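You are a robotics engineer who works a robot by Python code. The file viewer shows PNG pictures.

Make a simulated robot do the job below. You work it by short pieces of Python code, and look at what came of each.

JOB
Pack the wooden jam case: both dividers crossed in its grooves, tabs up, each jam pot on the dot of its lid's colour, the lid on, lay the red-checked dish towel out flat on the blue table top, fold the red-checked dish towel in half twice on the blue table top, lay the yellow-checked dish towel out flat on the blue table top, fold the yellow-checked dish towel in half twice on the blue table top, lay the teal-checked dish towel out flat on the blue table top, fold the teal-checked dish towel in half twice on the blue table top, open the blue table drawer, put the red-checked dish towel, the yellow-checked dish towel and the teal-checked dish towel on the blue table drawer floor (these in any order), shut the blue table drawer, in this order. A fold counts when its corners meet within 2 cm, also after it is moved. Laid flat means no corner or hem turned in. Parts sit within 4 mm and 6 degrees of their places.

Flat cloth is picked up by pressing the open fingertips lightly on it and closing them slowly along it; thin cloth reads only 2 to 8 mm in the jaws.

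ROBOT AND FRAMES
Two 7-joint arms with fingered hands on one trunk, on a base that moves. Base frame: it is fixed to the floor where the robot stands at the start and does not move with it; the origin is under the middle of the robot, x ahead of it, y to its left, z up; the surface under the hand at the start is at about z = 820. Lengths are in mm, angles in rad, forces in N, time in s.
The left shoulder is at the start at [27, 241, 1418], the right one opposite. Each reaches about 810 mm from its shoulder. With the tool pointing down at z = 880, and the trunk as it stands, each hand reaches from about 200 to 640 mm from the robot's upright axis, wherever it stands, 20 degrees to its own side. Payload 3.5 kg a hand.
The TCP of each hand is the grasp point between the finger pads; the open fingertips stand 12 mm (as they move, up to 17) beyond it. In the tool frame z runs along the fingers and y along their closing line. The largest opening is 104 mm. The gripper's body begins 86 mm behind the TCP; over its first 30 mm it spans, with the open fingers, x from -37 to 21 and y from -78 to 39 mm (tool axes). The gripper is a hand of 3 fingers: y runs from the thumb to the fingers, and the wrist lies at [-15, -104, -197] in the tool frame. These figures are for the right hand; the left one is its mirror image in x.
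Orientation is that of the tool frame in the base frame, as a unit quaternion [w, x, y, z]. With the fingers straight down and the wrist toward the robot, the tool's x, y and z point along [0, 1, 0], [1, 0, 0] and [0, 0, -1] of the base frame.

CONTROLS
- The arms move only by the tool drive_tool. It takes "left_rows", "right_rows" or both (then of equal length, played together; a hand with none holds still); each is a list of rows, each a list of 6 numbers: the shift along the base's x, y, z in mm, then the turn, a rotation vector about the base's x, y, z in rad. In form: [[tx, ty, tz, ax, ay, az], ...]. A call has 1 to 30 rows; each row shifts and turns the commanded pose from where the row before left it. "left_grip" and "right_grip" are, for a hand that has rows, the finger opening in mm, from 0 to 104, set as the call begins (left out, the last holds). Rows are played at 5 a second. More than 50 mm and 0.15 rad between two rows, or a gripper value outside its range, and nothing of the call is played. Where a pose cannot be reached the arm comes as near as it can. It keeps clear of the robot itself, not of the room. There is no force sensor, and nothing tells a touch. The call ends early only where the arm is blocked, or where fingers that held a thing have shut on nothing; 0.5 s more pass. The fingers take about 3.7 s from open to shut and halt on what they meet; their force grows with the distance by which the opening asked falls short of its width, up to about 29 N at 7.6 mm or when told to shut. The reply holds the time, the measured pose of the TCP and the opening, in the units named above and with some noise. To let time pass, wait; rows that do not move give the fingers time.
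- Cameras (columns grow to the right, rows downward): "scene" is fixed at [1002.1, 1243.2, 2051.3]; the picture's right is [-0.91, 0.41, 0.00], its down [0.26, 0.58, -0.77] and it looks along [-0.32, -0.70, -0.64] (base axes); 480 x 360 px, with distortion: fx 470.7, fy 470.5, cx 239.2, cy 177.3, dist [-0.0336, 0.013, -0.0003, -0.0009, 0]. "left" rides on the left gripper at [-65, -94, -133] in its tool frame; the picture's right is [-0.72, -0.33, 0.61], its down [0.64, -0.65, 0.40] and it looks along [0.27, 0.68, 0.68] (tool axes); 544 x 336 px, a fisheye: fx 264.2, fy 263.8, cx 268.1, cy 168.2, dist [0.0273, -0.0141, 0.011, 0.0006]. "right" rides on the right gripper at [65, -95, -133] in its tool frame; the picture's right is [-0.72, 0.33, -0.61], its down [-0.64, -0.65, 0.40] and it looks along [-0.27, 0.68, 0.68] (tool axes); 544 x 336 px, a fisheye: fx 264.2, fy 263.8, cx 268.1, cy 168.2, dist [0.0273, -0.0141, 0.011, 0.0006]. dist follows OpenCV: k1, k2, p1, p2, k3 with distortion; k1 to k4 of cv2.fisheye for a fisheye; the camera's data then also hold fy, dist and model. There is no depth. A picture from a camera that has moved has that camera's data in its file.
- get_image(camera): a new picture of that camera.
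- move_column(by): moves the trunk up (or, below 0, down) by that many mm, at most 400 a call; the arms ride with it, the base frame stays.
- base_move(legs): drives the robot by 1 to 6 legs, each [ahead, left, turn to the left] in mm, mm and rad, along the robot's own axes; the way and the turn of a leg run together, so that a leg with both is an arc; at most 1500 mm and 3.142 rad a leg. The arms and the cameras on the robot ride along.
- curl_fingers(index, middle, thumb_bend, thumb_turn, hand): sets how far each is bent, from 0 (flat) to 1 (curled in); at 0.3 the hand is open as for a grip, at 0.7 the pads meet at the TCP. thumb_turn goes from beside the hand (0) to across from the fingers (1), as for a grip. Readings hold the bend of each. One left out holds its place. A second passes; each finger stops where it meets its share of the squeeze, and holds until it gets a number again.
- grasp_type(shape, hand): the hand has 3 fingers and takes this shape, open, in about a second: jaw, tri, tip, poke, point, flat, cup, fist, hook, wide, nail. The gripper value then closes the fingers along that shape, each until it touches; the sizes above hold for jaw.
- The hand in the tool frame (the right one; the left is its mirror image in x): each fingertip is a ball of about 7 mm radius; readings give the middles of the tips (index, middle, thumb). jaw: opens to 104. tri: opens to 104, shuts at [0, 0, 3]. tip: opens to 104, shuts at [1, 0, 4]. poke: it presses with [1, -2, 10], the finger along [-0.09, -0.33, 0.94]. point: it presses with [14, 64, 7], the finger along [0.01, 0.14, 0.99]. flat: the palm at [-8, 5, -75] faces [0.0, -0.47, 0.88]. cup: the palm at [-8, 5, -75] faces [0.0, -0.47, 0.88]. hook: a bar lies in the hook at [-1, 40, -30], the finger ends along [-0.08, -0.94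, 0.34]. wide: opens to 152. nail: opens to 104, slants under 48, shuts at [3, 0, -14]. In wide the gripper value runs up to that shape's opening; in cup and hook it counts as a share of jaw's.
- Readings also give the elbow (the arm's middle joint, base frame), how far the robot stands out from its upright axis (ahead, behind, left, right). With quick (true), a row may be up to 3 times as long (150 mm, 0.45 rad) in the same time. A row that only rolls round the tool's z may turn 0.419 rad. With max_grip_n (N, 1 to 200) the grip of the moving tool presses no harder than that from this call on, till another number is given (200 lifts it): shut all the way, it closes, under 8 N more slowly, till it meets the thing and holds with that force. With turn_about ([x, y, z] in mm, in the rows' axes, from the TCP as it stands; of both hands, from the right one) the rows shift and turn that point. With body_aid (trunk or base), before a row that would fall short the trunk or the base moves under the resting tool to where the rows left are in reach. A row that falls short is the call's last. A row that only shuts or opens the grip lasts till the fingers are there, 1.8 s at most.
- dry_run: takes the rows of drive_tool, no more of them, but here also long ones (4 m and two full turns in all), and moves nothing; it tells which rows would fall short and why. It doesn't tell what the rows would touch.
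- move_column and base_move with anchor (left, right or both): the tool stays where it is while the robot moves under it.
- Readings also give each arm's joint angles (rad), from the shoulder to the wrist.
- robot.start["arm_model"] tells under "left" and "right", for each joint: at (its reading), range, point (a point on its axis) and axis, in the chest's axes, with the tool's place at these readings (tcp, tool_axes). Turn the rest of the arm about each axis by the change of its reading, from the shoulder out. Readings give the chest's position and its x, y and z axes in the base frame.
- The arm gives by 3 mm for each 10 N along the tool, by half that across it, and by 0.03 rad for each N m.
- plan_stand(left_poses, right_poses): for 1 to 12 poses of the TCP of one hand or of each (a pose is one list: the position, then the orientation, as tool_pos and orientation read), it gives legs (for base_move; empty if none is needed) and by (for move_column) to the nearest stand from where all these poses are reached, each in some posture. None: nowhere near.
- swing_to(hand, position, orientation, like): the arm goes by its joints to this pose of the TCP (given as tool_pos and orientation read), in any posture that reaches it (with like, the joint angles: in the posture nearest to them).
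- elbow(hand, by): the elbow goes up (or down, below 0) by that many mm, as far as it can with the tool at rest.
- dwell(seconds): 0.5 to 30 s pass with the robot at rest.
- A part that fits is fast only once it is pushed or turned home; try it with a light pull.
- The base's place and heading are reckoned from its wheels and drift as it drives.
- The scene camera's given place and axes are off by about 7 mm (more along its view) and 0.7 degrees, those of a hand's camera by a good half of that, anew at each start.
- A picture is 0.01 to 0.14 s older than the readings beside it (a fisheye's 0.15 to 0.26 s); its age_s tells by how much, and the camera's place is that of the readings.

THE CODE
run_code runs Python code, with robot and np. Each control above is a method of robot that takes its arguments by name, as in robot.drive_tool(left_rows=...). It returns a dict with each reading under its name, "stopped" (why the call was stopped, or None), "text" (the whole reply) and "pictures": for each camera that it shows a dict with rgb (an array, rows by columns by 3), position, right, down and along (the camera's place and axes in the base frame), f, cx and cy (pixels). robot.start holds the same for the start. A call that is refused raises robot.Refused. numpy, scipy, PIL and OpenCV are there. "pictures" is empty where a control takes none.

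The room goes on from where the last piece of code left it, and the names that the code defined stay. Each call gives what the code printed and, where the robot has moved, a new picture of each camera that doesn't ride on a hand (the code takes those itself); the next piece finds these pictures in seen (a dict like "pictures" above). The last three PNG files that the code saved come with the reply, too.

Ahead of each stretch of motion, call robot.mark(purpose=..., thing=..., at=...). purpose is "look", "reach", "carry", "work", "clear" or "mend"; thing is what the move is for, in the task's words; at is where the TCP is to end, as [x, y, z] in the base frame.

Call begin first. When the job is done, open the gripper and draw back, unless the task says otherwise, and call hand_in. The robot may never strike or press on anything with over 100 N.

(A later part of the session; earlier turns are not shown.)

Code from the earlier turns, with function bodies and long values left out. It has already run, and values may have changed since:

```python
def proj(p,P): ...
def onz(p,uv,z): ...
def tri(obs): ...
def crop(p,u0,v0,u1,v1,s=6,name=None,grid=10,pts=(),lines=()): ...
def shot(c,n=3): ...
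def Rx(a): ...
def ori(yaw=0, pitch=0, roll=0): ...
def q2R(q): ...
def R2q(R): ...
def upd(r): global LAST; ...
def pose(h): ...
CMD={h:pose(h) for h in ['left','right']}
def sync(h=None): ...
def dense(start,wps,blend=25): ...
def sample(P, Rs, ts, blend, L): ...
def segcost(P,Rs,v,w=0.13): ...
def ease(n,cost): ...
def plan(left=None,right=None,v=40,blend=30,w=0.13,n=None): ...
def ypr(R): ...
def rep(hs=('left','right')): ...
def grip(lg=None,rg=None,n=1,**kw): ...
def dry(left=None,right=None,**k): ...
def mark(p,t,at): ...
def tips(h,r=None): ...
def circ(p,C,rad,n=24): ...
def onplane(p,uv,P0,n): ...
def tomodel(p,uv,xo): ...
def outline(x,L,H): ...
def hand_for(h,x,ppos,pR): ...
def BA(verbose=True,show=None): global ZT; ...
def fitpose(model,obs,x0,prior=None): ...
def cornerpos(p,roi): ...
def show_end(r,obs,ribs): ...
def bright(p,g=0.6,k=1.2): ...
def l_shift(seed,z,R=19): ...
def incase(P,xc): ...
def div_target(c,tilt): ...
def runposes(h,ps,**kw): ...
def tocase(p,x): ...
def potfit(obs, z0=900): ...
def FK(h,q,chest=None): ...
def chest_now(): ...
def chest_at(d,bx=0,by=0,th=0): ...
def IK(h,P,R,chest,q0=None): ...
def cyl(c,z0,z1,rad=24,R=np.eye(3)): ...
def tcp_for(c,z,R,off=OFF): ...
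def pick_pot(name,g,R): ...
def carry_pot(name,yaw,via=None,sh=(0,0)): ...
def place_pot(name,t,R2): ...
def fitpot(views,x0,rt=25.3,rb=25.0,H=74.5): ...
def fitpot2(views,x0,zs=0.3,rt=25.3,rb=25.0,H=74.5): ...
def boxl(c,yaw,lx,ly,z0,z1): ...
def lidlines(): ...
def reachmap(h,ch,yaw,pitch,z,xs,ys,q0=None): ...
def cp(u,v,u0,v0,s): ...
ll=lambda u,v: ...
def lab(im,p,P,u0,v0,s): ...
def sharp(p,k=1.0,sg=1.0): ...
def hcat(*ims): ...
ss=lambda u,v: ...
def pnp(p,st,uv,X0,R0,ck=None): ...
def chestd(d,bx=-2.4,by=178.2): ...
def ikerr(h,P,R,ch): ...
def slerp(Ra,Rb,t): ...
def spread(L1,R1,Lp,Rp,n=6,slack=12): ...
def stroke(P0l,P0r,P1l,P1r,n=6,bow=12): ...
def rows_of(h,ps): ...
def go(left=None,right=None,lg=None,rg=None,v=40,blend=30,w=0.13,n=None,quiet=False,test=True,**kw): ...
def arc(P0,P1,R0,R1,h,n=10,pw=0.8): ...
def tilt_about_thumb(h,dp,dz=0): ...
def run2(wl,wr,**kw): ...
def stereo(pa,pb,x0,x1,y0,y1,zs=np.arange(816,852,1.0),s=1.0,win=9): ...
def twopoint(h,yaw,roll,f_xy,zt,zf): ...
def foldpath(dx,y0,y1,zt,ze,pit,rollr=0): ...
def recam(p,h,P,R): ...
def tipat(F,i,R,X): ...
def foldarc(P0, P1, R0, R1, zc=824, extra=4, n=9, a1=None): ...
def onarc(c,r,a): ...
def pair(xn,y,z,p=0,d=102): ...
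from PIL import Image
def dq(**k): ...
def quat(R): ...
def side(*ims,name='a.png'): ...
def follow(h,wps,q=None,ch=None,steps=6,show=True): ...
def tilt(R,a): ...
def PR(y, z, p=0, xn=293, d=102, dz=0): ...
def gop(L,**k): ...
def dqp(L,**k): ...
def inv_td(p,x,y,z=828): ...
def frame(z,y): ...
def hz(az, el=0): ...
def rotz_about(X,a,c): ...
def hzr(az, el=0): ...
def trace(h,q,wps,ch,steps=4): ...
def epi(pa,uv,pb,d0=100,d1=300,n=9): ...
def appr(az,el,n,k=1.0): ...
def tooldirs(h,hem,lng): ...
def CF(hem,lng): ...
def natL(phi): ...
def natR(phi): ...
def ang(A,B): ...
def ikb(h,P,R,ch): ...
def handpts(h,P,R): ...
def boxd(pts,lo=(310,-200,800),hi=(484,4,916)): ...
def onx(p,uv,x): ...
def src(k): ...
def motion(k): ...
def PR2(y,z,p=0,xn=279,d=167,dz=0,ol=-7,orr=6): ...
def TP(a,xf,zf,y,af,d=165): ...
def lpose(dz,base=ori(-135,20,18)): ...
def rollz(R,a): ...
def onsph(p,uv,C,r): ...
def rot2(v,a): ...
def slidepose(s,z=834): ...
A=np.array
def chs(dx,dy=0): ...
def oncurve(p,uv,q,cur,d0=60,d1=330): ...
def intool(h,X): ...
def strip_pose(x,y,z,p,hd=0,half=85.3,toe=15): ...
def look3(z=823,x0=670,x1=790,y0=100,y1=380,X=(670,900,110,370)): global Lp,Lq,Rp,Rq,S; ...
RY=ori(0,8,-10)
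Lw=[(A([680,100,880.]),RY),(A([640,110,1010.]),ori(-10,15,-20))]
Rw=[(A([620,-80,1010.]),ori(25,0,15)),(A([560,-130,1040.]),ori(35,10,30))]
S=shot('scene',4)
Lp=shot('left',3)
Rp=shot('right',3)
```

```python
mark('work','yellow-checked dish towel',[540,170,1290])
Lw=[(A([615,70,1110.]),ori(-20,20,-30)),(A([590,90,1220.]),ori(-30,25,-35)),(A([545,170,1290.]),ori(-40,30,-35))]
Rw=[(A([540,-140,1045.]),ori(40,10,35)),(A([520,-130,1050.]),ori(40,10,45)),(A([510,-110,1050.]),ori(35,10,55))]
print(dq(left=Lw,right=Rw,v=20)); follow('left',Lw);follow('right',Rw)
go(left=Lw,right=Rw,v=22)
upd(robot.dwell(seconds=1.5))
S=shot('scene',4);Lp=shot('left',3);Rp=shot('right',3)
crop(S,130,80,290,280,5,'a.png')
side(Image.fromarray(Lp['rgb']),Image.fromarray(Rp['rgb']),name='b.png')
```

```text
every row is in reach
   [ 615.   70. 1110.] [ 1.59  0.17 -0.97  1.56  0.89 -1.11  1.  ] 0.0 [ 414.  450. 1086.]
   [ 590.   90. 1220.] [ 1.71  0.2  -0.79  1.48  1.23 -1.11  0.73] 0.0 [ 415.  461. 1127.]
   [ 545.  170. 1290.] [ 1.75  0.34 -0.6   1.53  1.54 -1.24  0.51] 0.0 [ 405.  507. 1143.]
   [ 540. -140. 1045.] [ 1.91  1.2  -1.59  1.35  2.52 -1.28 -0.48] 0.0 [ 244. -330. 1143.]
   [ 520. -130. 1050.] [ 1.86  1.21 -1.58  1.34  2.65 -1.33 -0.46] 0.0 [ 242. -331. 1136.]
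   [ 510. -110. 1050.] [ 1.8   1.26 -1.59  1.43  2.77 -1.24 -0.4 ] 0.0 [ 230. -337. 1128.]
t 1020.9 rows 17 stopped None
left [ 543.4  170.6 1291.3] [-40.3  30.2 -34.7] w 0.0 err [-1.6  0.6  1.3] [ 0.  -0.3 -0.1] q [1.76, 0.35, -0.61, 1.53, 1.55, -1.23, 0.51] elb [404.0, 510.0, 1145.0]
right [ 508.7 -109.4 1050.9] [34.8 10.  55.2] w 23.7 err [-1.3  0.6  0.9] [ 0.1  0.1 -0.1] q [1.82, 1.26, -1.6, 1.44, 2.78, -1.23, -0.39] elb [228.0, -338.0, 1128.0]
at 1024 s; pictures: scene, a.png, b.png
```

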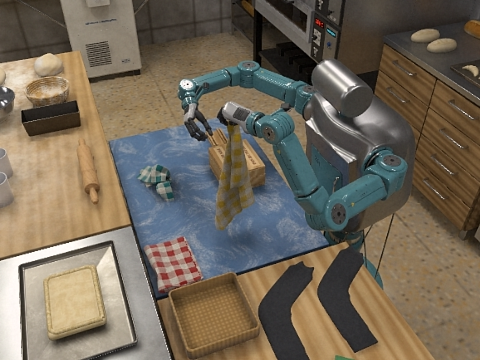

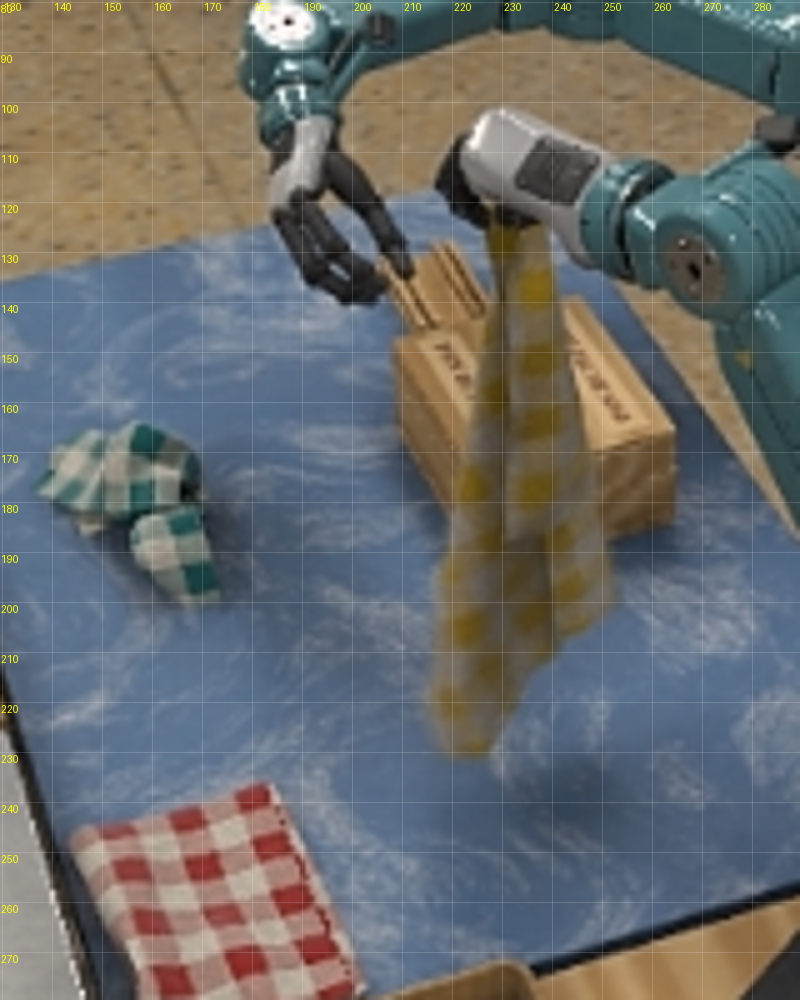

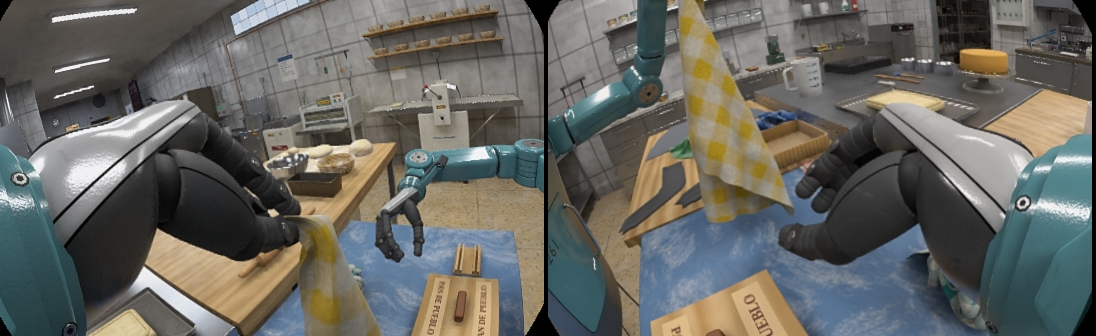

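```python
upd(robot.dwell(seconds=4))
S=shot('scene',3);Lp=shot('left',2);Rp=shot('right',2)
side(crop(bright(sharp(S),.7,1.2),200,110,270,245,7,None),crop(bright(Rp,.7,1.2),110,0,270,240,4,None),name='a.png')
crop(bright(Lp,.7,1.2),260,190,420,336,6,'b.png')
```

```text
at 1030 s; pictures: scene, a.png, b.png
```

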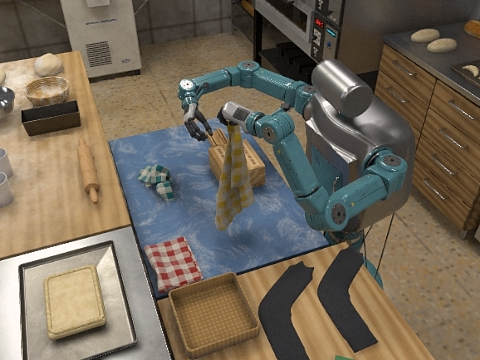

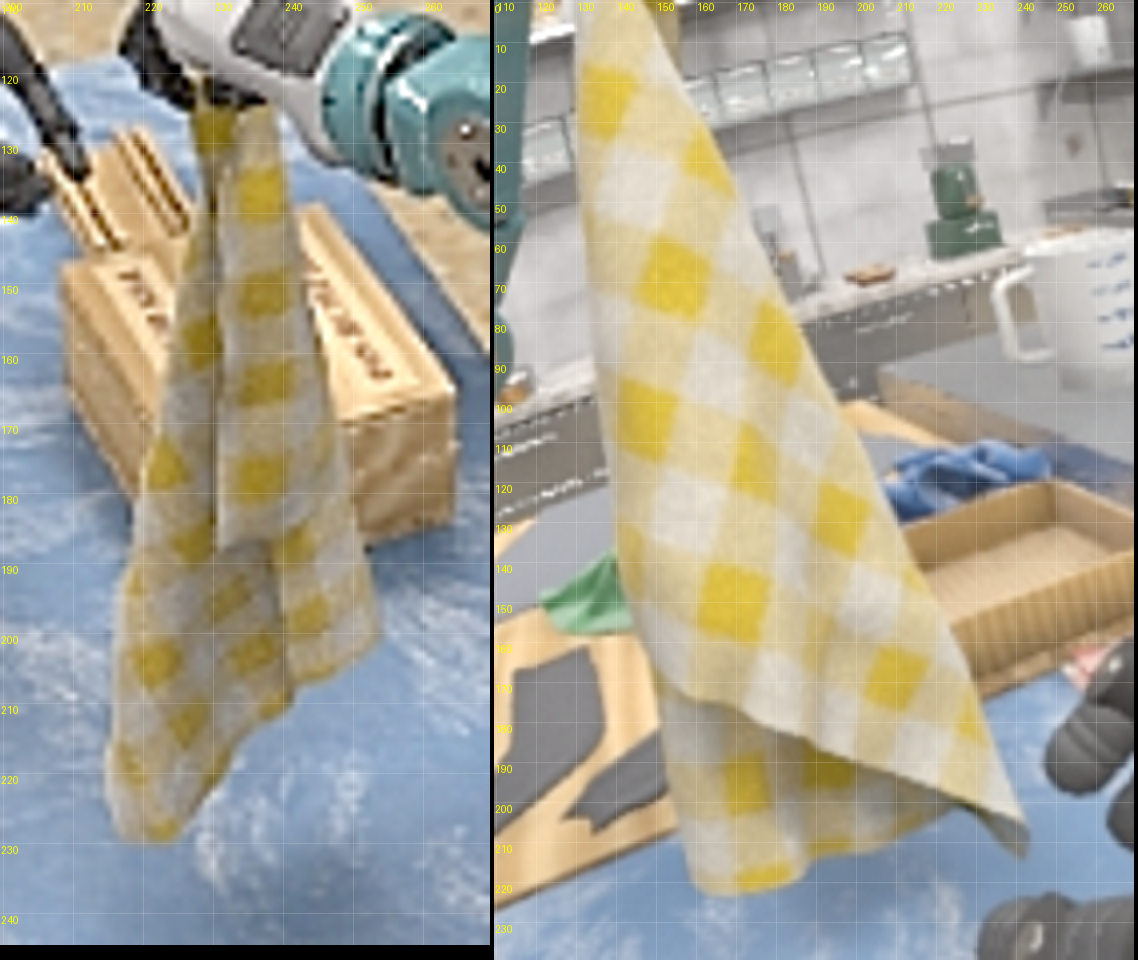

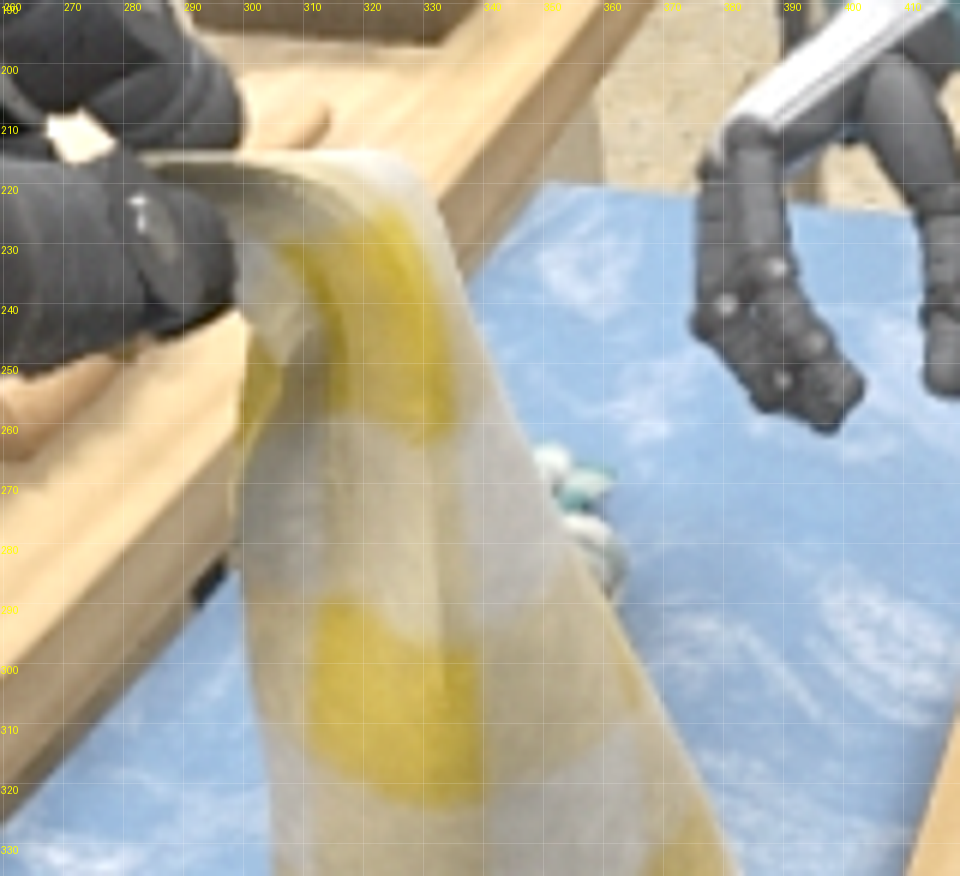

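```python
J=np.mean(tips('left'),0); print(J,Rp['position'])
for nm,uv in (('Rtip',(240.5,215)),('R low',(163,223)),('R left edge',(152,168)),('R b',(186,215))):
    print(nm,[(x.round().tolist(),proj(S,x).round().tolist(),round(np.linalg.norm(x-J))) for x in epi(Rp,uv,None,330,530,6)])
for nm,uv in (('K1',(231,187.5)),('low',(222,230)),('right',(253,200)),('left',(215,220))):
    print(nm,[(x.round().tolist(),proj(Rp,x).round().tolist(),round(np.linalg.norm(x-J))) for x in [onz(S,uv,z) for z in (880,920,960,1000,1040)]])
```

```text
[ 543.68  170.5  1286.17] [ 454.24 -240.04 1161.94]
Rtip [([537.0, 8.0, 961.0], [213.0, 172.0], 364), ([547.0, 38.0, 936.0], [214.0, 183.0], 374), ([557.0, 68.0, 912.0], [215.0, 193.0], 388), ([567.0, 98.0, 887.0], [216.0, 204.0], 406), ([577.0, 128.0, 863.0], [217.0, 215.0], 427), ([587.0, 158.0, 839.0], [217.0, 226.0], 450)]
R low [([448.0, 36.0, 982.0], [239.0, 166.0], 346), ([447.0, 70.0, 960.0], [243.0, 175.0], 355), ([446.0, 103.0, 938.0], [247.0, 185.0], 368), ([445.0, 137.0, 916.0], [251.0, 195.0], 384), ([445.0, 170.0, 894.0], [255.0, 206.0], 404), ([444.0, 204.0, 872.0], [259.0, 216.0], 427)]
R left edge [([463.0, 66.0, 1040.0], [238.0, 159.0], 279), ([465.0, 104.0, 1025.0], [242.0, 168.0], 281), ([466.0, 141.0, 1011.0], [247.0, 178.0], 288), ([467.0, 178.0, 996.0], [251.0, 187.0], 301), ([468.0, 215.0, 981.0], [255.0, 197.0], 318), ([469.0, 252.0, 966.0], [260.0, 207.0], 339)]
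R b [([478.0, 34.0, 979.0], [231.0, 168.0], 342), ([480.0, 67.0, 957.0], [234.0, 178.0], 351), ([483.0, 100.0, 935.0], [237.0, 188.0], 363), ([486.0, 133.0, 913.0], [240.0, 199.0], 380), ([489.0, 167.0, 891.0], [243.0, 209.0], 399), ([492.0, 200.0, 868.0], [247.0, 220.0], 422)]
K1 [([477.0, 30.0, 880.0], [211.0, 269.0], 435), ([495.0, 72.0, 920.0], [202.0, 228.0], 382), ([513.0, 113.0, 960.0], [195.0, 190.0], 333), ([531.0, 155.0, 1000.0], [190.0, 155.0], 287), ([549.0, 197.0, 1040.0], [186.0, 123.0], 248)]
low [([594.0, 219.0, 880.0], [225.0, 185.0], 412), ([608.0, 254.0, 920.0], [220.0, 161.0], 381), ([622.0, 290.0, 960.0], [215.0, 138.0], 356), ([636.0, 325.0, 1000.0], [210.0, 116.0], 338), ([650.0, 360.0, 1040.0], [206.0, 96.0], 328)]
right [([431.0, 127.0, 880.0], [165.0, 245.0], 424), ([451.0, 165.0, 920.0], [161.0, 212.0], 378), ([470.0, 204.0, 960.0], [158.0, 180.0], 336), ([490.0, 242.0, 1000.0], [157.0, 150.0], 300), ([509.0, 281.0, 1040.0], [156.0, 123.0], 272)]
left [([598.0, 164.0, 880.0], [239.0, 195.0], 410), ([611.0, 202.0, 920.0], [232.0, 168.0], 374), ([625.0, 239.0, 960.0], [225.0, 143.0], 343), ([639.0, 276.0, 1000.0], [220.0, 119.0], 320), ([653.0, 313.0, 1040.0], [214.0, 98.0], 305)]
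at 1030 s; pictures: none, as the robot has not moved
```

```python
Lw=[(A([535,185,1295.]),ori(-85,20,0)),(A([520,200,1300.]),ori(-135,12,38))]
Rw=[(A([490,-90,1050.]),hzr(95,-20)),(A([470,-60,1050.]),hzr(80,-5))]
print(dq(left=Lw,right=Rw,v=20,w=0.08)); follow('left',Lw);follow('right',Rw)
print(ang(CMD['right'][1],hzr(95,-20)), [round(boxd(handpts('right',*w))) for w in Rw])
```

```text
every row is in reach
   [ 535.  185. 1295.] [ 2.03  0.16 -0.63  1.02  1.76 -1.64 -0.37] 0.0 [ 399.  453. 1223.]
   [ 520.  200. 1300.] [ 1.97  0.15 -0.48  1.04  1.89 -1.78 -1.24] 0.0 [ 404.  453. 1207.]
   [ 490.  -90. 1050.] [ 1.79  1.59 -1.65  1.96  2.74 -0.65  0.06] 0.0 [ 132. -360. 1122.]
   [ 470.  -60. 1050.] [ 2.41  1.81 -2.4   2.29  2.83 -0.21  0.  ] 0.0 [  80. -355. 1075.]
33.741306139355146 [118, 92]
at 1030 s; pictures: scene
```

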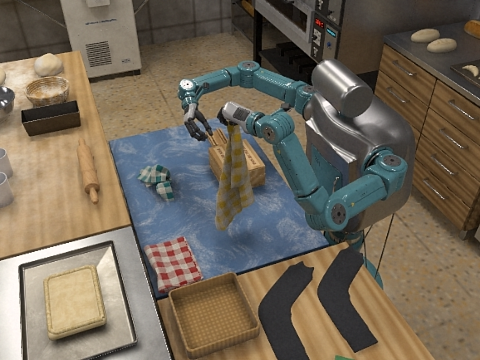

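```python
mark('work','yellow-checked dish towel',[520,200,1300])
go(left=Lw,v=20,w=0.09)
upd(robot.dwell(seconds=5))
S=shot('scene',3);Lp=shot('left',2);Rp=shot('right',2)
side(crop(bright(sharp(S),.7,1.2),205,110,285,245,7,None),crop(bright(Rp,.7,1.2),100,0,260,240,4,None),name='a.png')
crop(bright(Lp,.7,1.2),200,120,480,336,4,'b.png')
```

```text
t 1034.8 rows 21 stopped None
left [ 518.5  200.3 1302.2] [-134.8   12.1   37.8] w 0.0 err [-1.5  0.3  2.2] [0.1 0.2 0.2] q [2.02, 0.23, -0.67, 1.05, 2.06, -1.68, -1.27] elb [397.0, 474.0, 1222.0]
at 1040 s; pictures: scene, a.png, b.png
```

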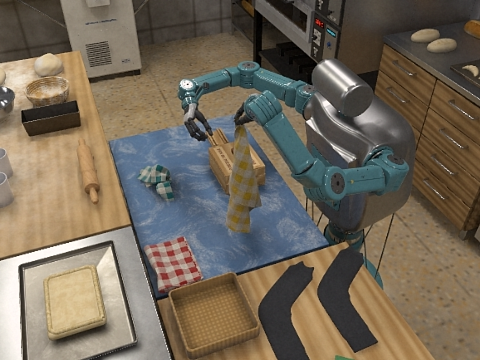

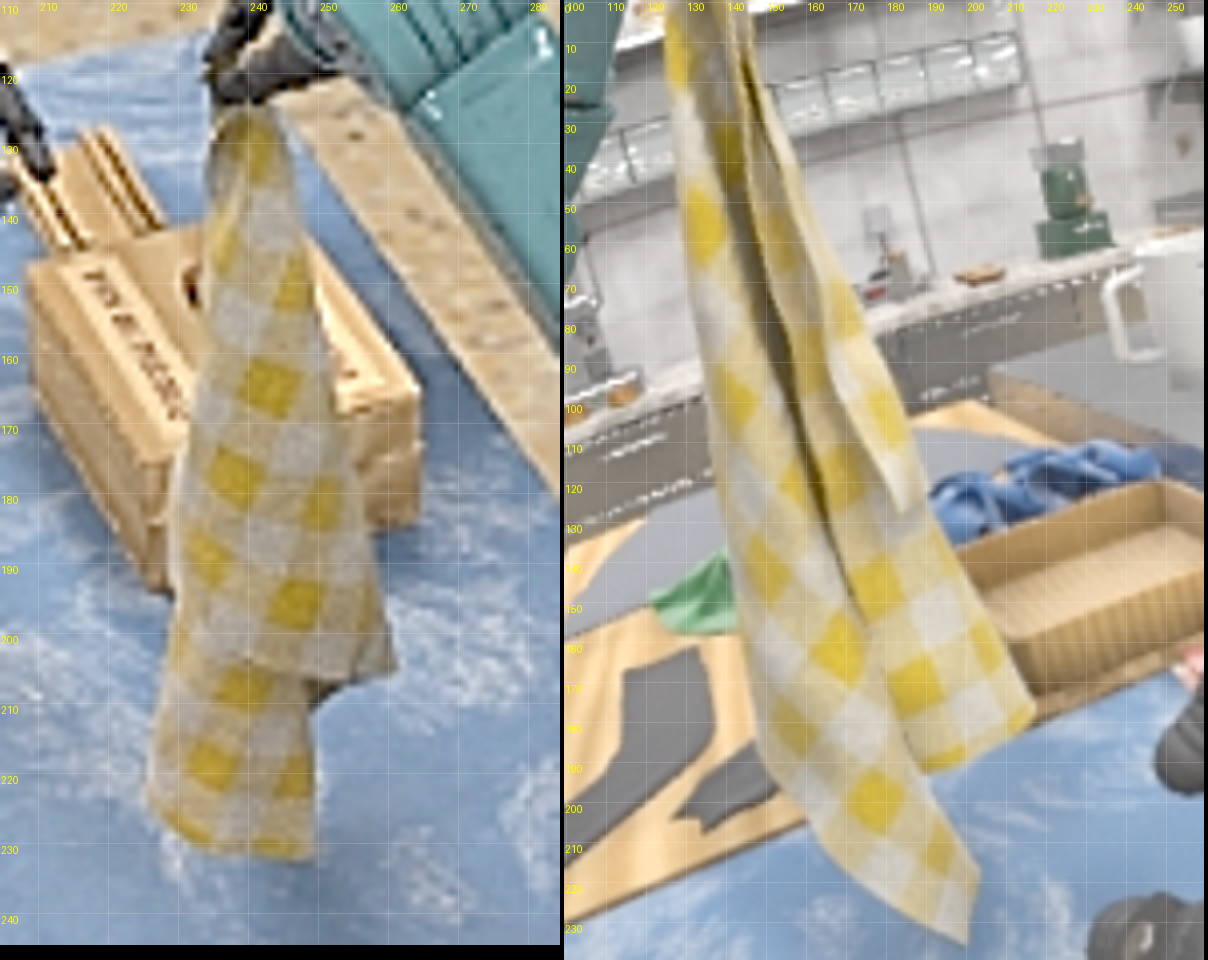

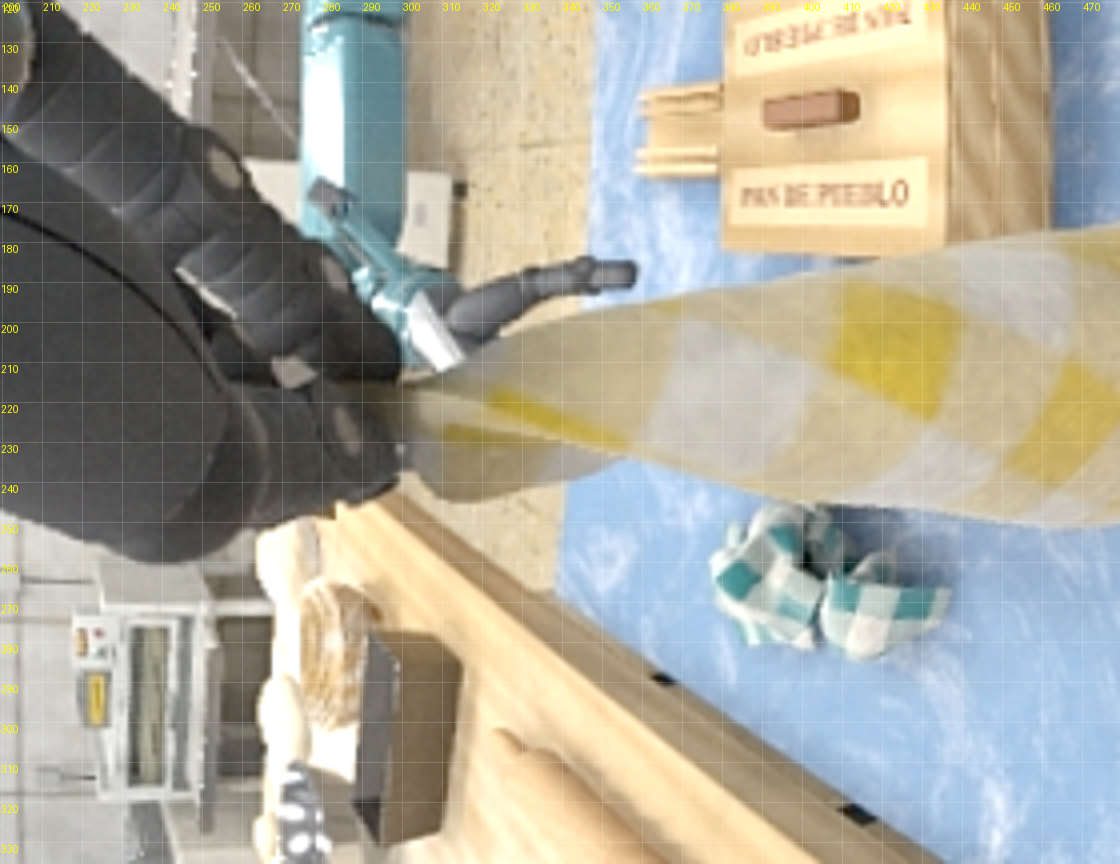

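```python
J=np.mean(tips('left'),0); print(J,Rp['position'])
for nm,uv in (('K2',(201,236)),('K1',(184,128)),('hem b',(217.5,178)),('hem c',(190,193))):
    print(nm,[(x.round().tolist(),proj(S,x).round().tolist(),round(np.linalg.norm(x-J))) for x in epi(Rp,uv,None,400,560,9)])
X,e=tri([(Rp,(201,236)),(S,(260.5,205.5))]);print(X,e,np.linalg.norm(X-J))
side(crop(bright(sharp(Rp),.7,1.15),150,70,230,245,6,None),crop(bright(sharp(S),.7,1.2),215,160,275,240,12,None),name='a.png')
```

```text
[ 523.14  198.44 1300.26] [ 454.24 -240.04 1161.84]
K2 [([488.0, 69.0, 910.0], [232.0, 189.0], 412), ([490.0, 85.0, 898.0], [234.0, 194.0], 420), ([492.0, 100.0, 885.0], [235.0, 199.0], 428), ([493.0, 115.0, 873.0], [236.0, 204.0], 437), ([495.0, 131.0, 860.0], [238.0, 210.0], 446), ([497.0, 146.0, 847.0], [239.0, 215.0], 457), ([498.0, 162.0, 835.0], [240.0, 220.0], 468), ([500.0, 177.0, 822.0], [242.0, 226.0], 479), ([502.0, 193.0, 810.0], [243.0, 231.0], 491)]
K1 [([531.0, 136.0, 1051.0], [228.0, 173.0], 257), ([535.0, 155.0, 1045.0], [230.0, 178.0], 259), ([539.0, 174.0, 1040.0], [231.0, 183.0], 262), ([543.0, 193.0, 1034.0], [232.0, 188.0], 267), ([547.0, 212.0, 1029.0], [233.0, 193.0], 273), ([550.0, 231.0, 1023.0], [235.0, 198.0], 280), ([554.0, 249.0, 1018.0], [236.0, 203.0], 289), ([558.0, 268.0, 1012.0], [237.0, 208.0], 299), ([562.0, 287.0, 1007.0], [239.0, 214.0], 309)]
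hem b [([548.0, 99.0, 971.0], [220.0, 185.0], 345), ([553.0, 116.0, 961.0], [221.0, 191.0], 350), ([558.0, 132.0, 952.0], [221.0, 196.0], 356), ([563.0, 149.0, 942.0], [222.0, 202.0], 364), ([567.0, 166.0, 933.0], [223.0, 207.0], 372), ([572.0, 183.0, 923.0], [224.0, 212.0], 381), ([577.0, 200.0, 914.0], [224.0, 218.0], 390), ([581.0, 217.0, 904.0], [225.0, 224.0], 401), ([586.0, 234.0, 895.0], [226.0, 229.0], 412)]
hem c [([502.0, 104.0, 964.0], [233.0, 184.0], 350), ([504.0, 122.0, 954.0], [234.0, 190.0], 355), ([507.0, 139.0, 944.0], [235.0, 195.0], 361), ([509.0, 156.0, 935.0], [237.0, 200.0], 368), ([512.0, 173.0, 925.0], [238.0, 205.0], 377), ([514.0, 191.0, 915.0], [240.0, 211.0], 386), ([516.0, 208.0, 905.0], [241.0, 216.0], 396), ([519.0, 225.0, 895.0], [243.0, 222.0], 406), ([521.0, 242.0, 885.0], [244.0, 227.0], 417)]
[455.9 147.4 864.9] [[-23.1, 2.8], [-11.2, 2.9]] 443.47099727418265
at 1040 s; pictures: a.png
```

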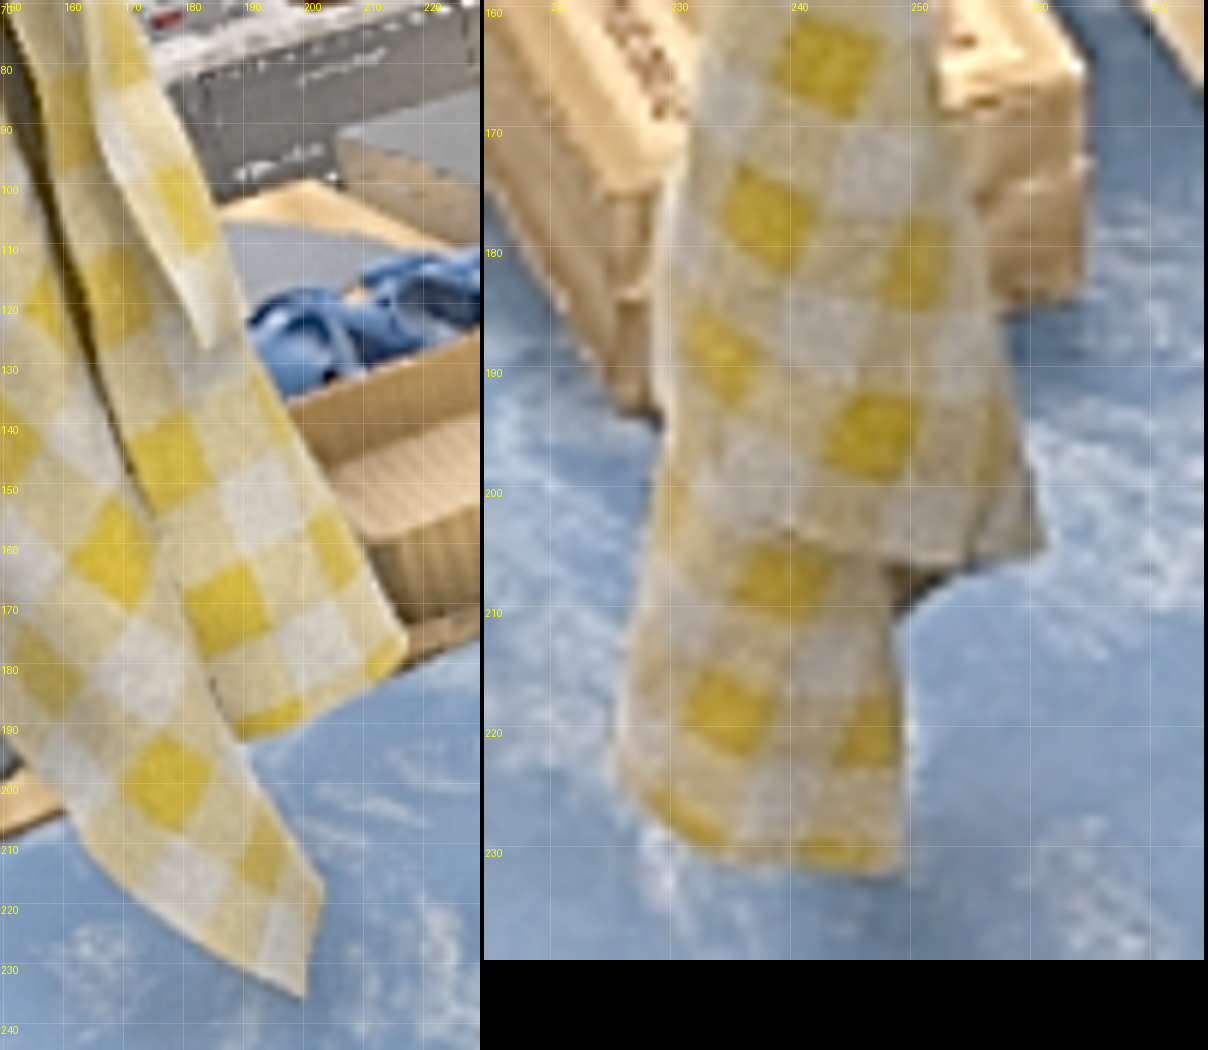

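```python
Lw=[(A([560,260,1340.]),ori(-125,12,38))]
follow('left',Lw)
K1p=A([577,225,1082.])
for az,el in ((70,0),(80,0),(80,-15),(90,0),(100,0)):
    R=hzr(az,el); print(az,el)
    Rw=[(K1p-230*R[:,2]+A([0,0,-10]),slerp(CMD['right'][1],R,0.6)),(K1p-100*R[:,2],R),(K1p,R)]
    follow('right',Rw)
```

```text
[ 560.  260. 1340.] [ 2.18  0.26 -0.69  0.75  2.   -1.77 -1.35] 0.0 [ 377.  482. 1263.]
70 0
   [ 498.34    8.87 1072.  ] [ 1.25  1.45 -1.17  2.2   2.83 -0.18 -0.06] 0.0 [ 169. -354. 1104.]
   [ 542.8   131.03 1082.  ] [ 1.75  0.94 -1.79  2.36  2.83  0.86  0.21] 0.0 [ 310. -286. 1115.]
   [ 577.  225. 1082.] [ 2.18  0.39 -2.26  2.11  2.83  1.1   0.73] 4.9 [ 381. -155. 1223.]
80 0
   [ 537.06   -1.51 1072.  ] [ 1.4   1.31 -1.27  1.93  2.83 -0.43 -0.06] 0.0 [ 209. -343. 1096.]
   [ 559.64  126.52 1082.  ] [ 1.58  1.   -1.57  2.19  2.83  0.45  0.15] 0.0 [ 294. -297. 1090.]
   [ 577.  225. 1082.] [ 1.75  0.64 -1.75  2.05  2.83  0.68  0.26] 0.0 [ 368. -217. 1116.]
80 -15
   [ 538.42    6.21 1131.53] [ 2.02  1.29 -1.68  1.95  2.47 -0.48  0.44] 0.0 [ 217. -341. 1150.]
   [ 560.23  129.87 1107.88] [ 1.68  0.98 -1.39  2.21  0.61 -0.58  2.42] 0.0 [ 301. -293. 1112.]
   [ 577.  225. 1082.] [ 1.58  0.64 -1.38  2.07  0.38 -0.75  2.53] 0.0 [ 366. -216. 1082.]
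90 0
   [ 577.   -5. 1072.] [ 1.49  1.14 -1.31  1.64  2.83 -0.66 -0.07] 0.0 [ 256. -322. 1091.]
   [ 577.  125. 1082.] [ 1.49  0.97 -1.42  1.98  2.83  0.07  0.13] 0.0 [ 298. -291. 1075.]
   [ 577.  225. 1082.] [ 1.62  0.68 -1.58  1.94  2.83  0.33  0.17] 0.0 [ 359. -228. 1087.]
100 0
   [ 616.94   -1.51 1072.  ] [ 1.56  0.94 -1.34  1.29  2.83 -0.91 -0.1 ] 0.0 [ 308. -286. 1090.]
   [ 594.36  126.52 1082.  ] [ 1.45  0.87 -1.33  1.73  2.83 -0.27  0.11] 0.0 [ 317. -272. 1064.]
   [ 577.  225. 1082.] [ 1.55  0.67 -1.47  1.79  2.82  0.01  0.15] 0.0 [ 359. -224. 1072.]
at 1040 s; pictures: none, as the robot has not moved
```

```python
Lw=[(A([560,260,1340.]),ori(-123,12,38))]
K1p=A([582,229,1082.]); R=hzr(100,0)
Rw=[(A([560,-20,1068.]),slerp(CMD['right'][1],R,0.55)),(K1p-135*R[:,2],R)]
print(dq(left=Lw,right=Rw,v=18,w=0.08))
mark('reach','yellow-checked dish towel',K1p)
go(left=Lw,right=Rw,v=16,w=0.08,rg=22)
upd(robot.dwell(seconds=4))
S=shot('scene',3);Rp=shot('right',3);RA=Rp
side(crop(bright(sharp(S),.7,1.2),200,110,280,245,6,None,pts=[K1p]),crop(bright(Rp,.7,1.2),80,60,330,336,3,None,pts=[K1p]),name='a.png')
```

```text
every row is in reach
t 1043.3 rows 16 stopped None
left [ 557.5  260.1 1341.9] [-123.1   12.2   37.9] w 0.0 err [-2.5  0.1  1.9] [-0.1  0.2 -0.1] q [2.17, 0.28, -0.69, 0.8, 1.98, -1.74, -1.3] elb [377.0, 487.0, 1260.0]
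right [ 604.3   97.5 1082.9] [ 9.9  0.1 89.9] w 23.7 err [-1.1  1.4  0.9] [-0.1 -0.1 -0.1] q [1.22, 0.84, -0.97, 1.67, 2.38, -0.45, 0.46] elb [305.0, -268.0, 1023.0]
at 1047 s; pictures: scene, a.png
```

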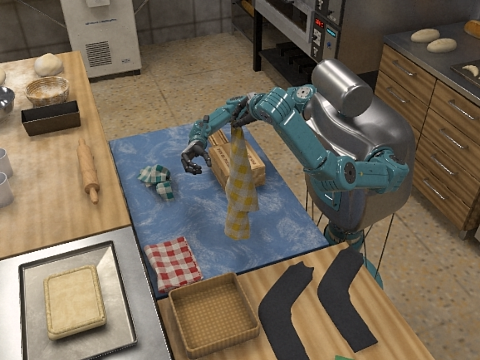

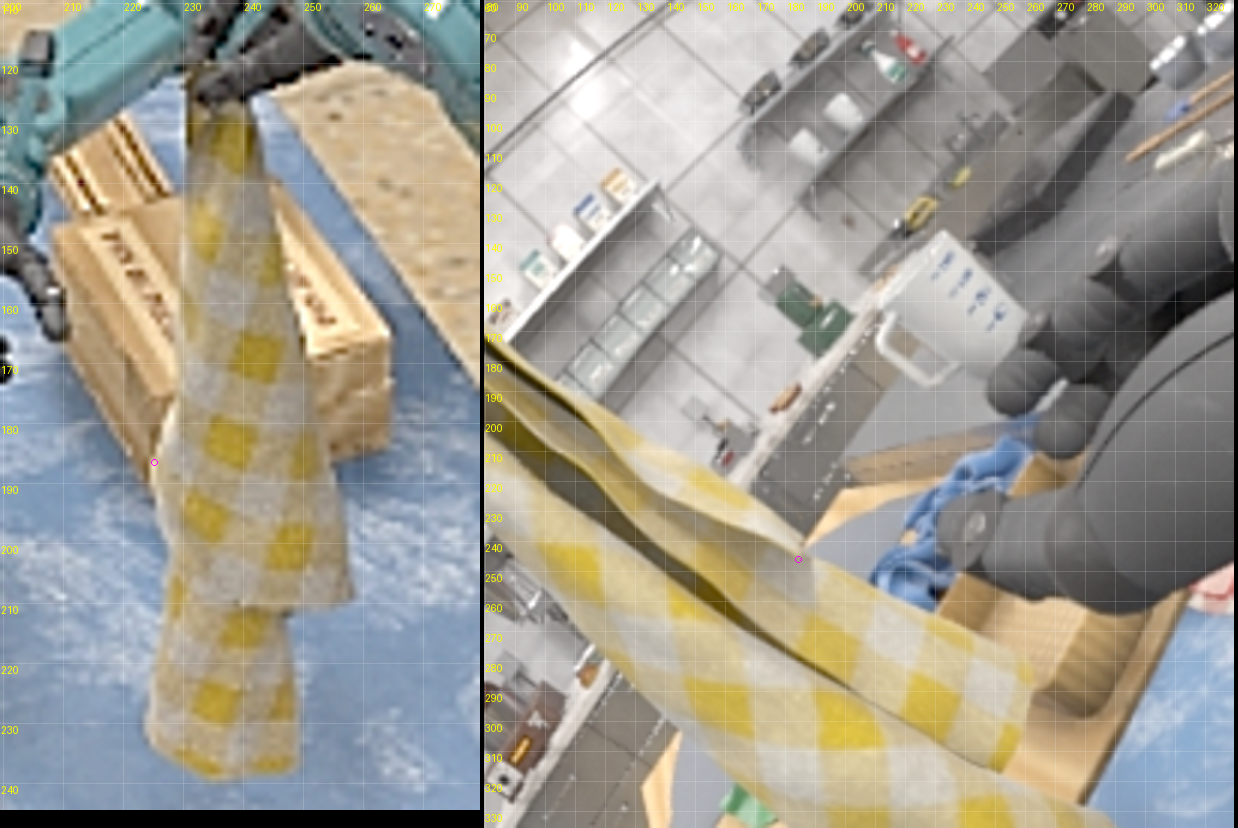

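```python
side(crop(bright(sharp(S),.7,1.2),212,160,242,210,16,None),crop(bright(sharp(Rp),.7,1.2),100,185,205,275,9,None),name='a.png')
print(Rp['position'])
for uv in ((223.3,185),(223.5,188),(224,182)):
    X,e=tri([(Rp,(186.5,242.5)),(S,uv)]);print(X,e,np.linalg.norm(X-np.mean(tips('left'),0)))
```

```text
[ 531.05  -54.32 1146.48]
[ 585.4  221.5 1083.9] [[0.1, -0.1], [0.0, -0.0]] 259.5652946343632
[ 588.4  232.2 1081.3] [[0.7, -0.6], [0.3, -0.1]] 261.0811285723307
[ 581.2  211.9 1086.6] [[-1.5, 1.4], [-0.7, 0.2]] 258.15306973993023
at 1047 s; pictures: a.png
```

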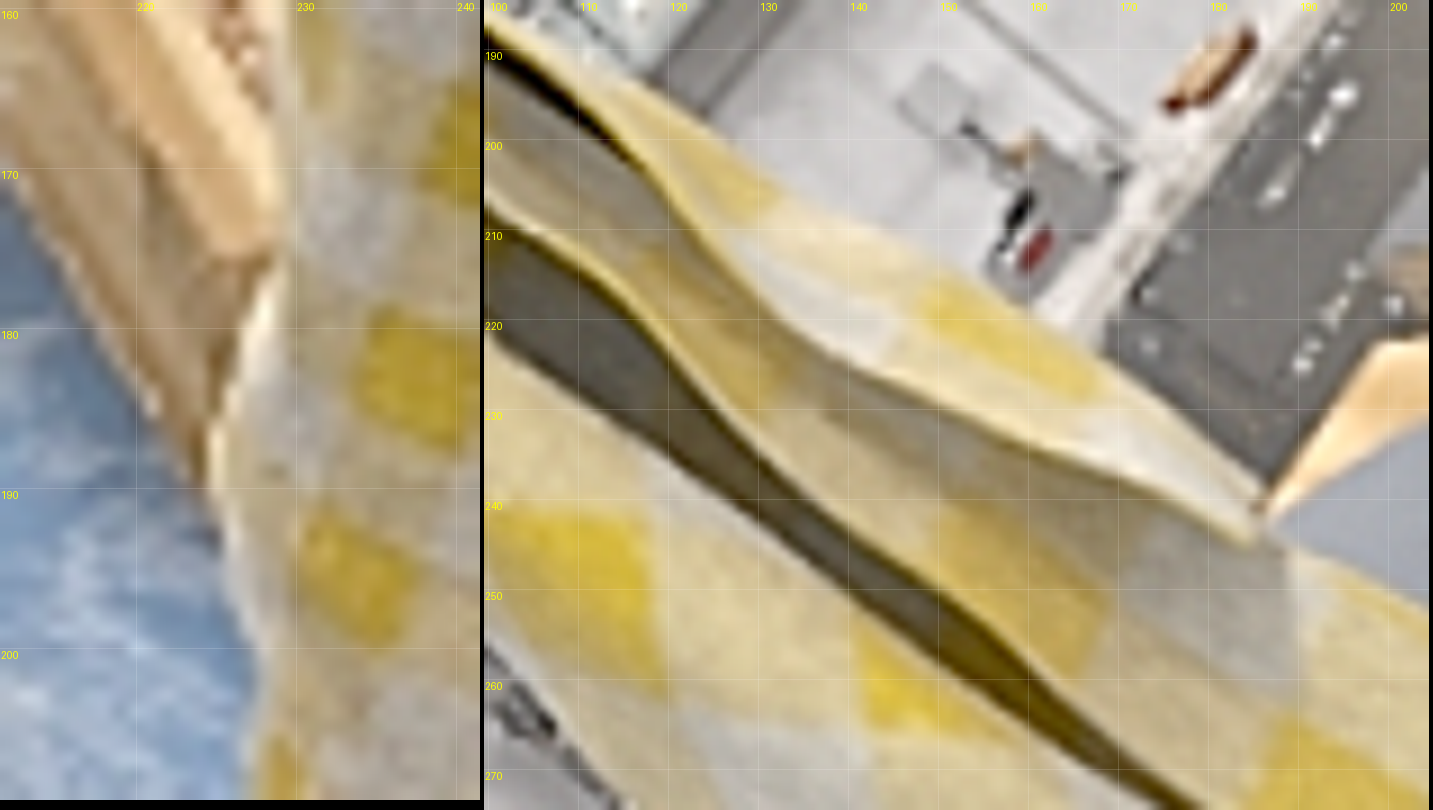

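```python
T=A([585.4,222,1083.])
P0,R0=CMD['right']; R1=hzr(96,0)
G1=T-42*R1[:,2]+A([0,0,6])-(pose('right')[0]-P0)
mark('reach','yellow-checked dish towel',G1)
go(right=[(G1,R1)],v=14)
upd(robot.dwell(seconds=0.6))
Rp=shot('right',5);RB=Rp
side(crop(bright(sharp(RA),.7,1.2),130,190,210,270,9,None),crop(bright(sharp(Rp),.7,1.2),130,170,280,290,6,None,pts=[T]),name='a.png')
```

```text
t 1049.5 rows 8 stopped None
right [ 590.1  180.1 1089.1] [ 6.   0.1 90.2] w 23.7 err [-0.9  0.8  0.9] [ 0.2 -0.   0. ] q [1.56, 0.78, -1.46, 1.83, 2.18, 0.0, 0.8] elb [340.0, -252.0, 1078.0]
at 1050 s; pictures: scene, a.png
```

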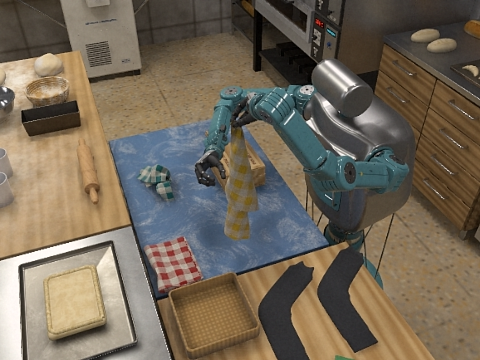

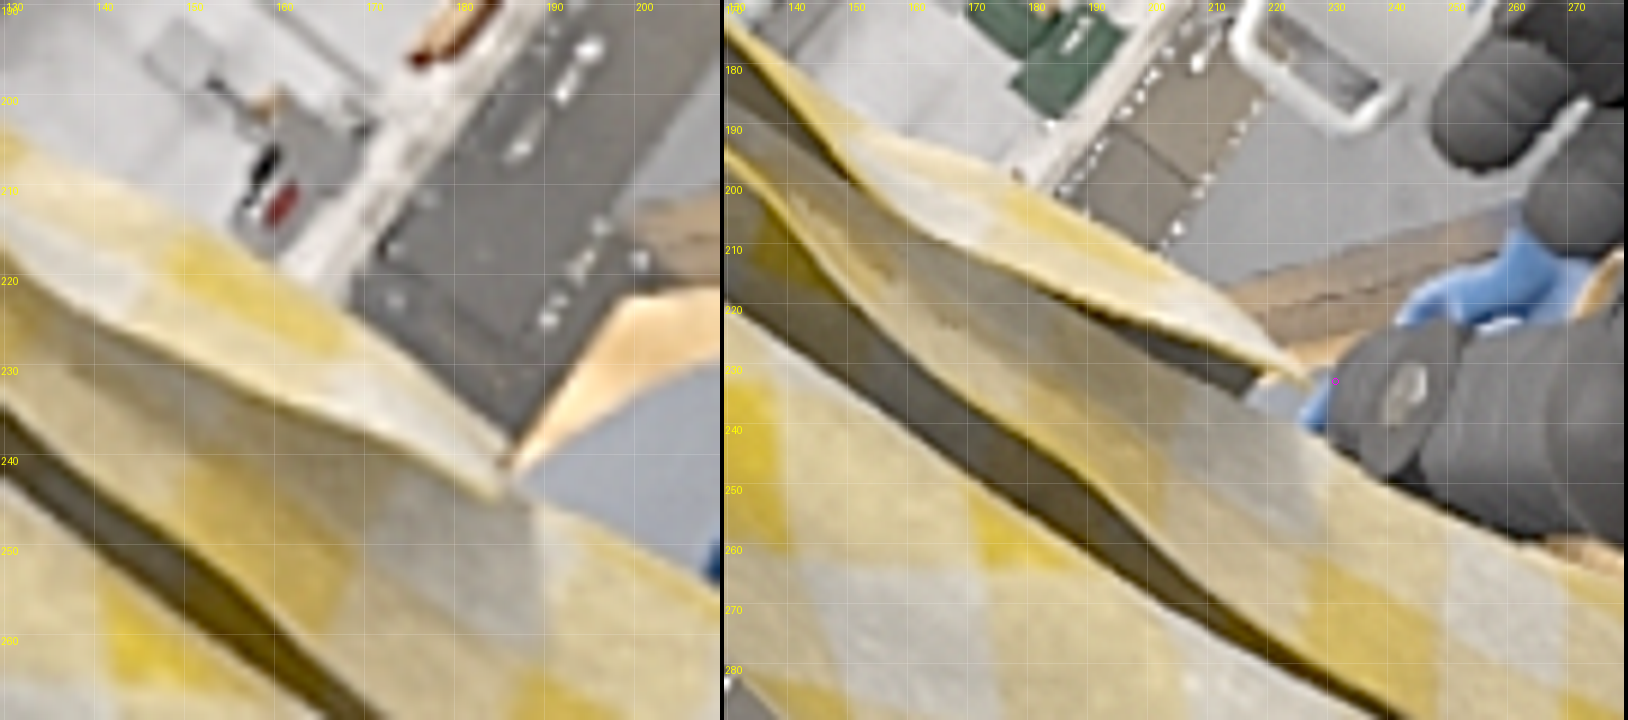

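```python
for nm,a_,b_ in [('tip',(184.5,245.3),(227.5,234.5)),('hem1',(163,235.5),(199.5,223)),('hem2',(142,225),(172,212)),('ych lo',(166,229.5),(201,215.5)),('ych hi',(147,219),(175,204.5)),('body1',(170,252),(204,246)),('body2',(189,263),(227,263))]:
    X,e=tri([(RA,a_),(RB,b_)]); print(nm,X,np.round(e,1).ravel(),intool('right',X))
S=shot('scene',4);crop(bright(sharp(S),.7,1.2),195,150,245,210,14,'a.png',pts=list(tips('right')))
```

```text
tip [ 582.   221.8 1084.7] [-0.3 -0.7  0.4  0.9] [-4.7 -3.6 42.3]
hem1 [ 576.8  225.2 1108.5] [-0.2 -0.3  0.2  0.4] [19.1 -8.4 46.3]
hem2 [ 572.4  231.  1131.1] [ 0.4  0.6 -0.6 -0.8] [ 41.7 -12.1  52.6]
ych lo [ 585.5  232.7 1108.8] [-0.3 -0.5  0.4  0.7] [19.3  1.1 52.8]
ych hi [ 583.4  244.3 1130.6] [ 0.   0.1 -0.1 -0.1] [41.1  0.2 64.7]
body1 [ 570.3  247.5 1088.6] [-0.3 -0.7  0.5  0.9] [ -0.9 -12.5  69.1]
body2 [ 573.5  258.1 1059.1] [ 0.1  0.2 -0.1 -0.3] [-30.4  -8.3  79.2]
at 1050 s; pictures: a.png
```

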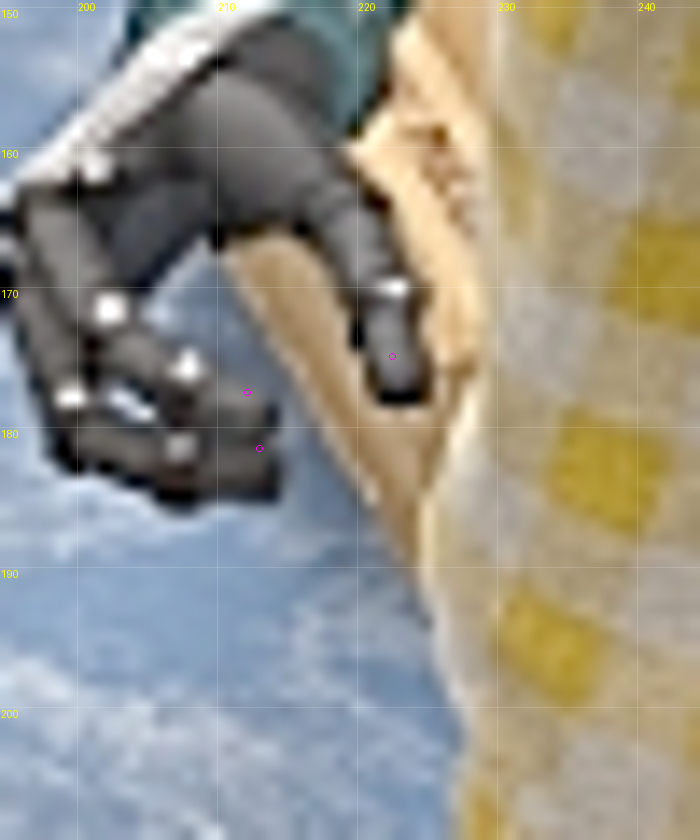

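```python
P0,R0=CMD['right']
G=P0+R0@A([3.5,-1.5,51.])
mark('reach','yellow-checked dish towel',G)
go(right=[(G,R0)],v=9,quiet=True)
R1_=shot('right',2)
grip(rg=0,n=5,max_grip_n=26)
Rp=shot('right',4);Lp=shot('left',2)
side(crop(bright(R1_,0.7,1.2),180,160,300,280,7,None),crop(bright(Rp,0.7,1.2),180,160,300,280,7,None),name='a.png')
```

```text
t 1054.7 stopped None [('right', 0.0, [583.2, 230.5, 1093.2])]
at 1055 s; pictures: scene, a.png
```

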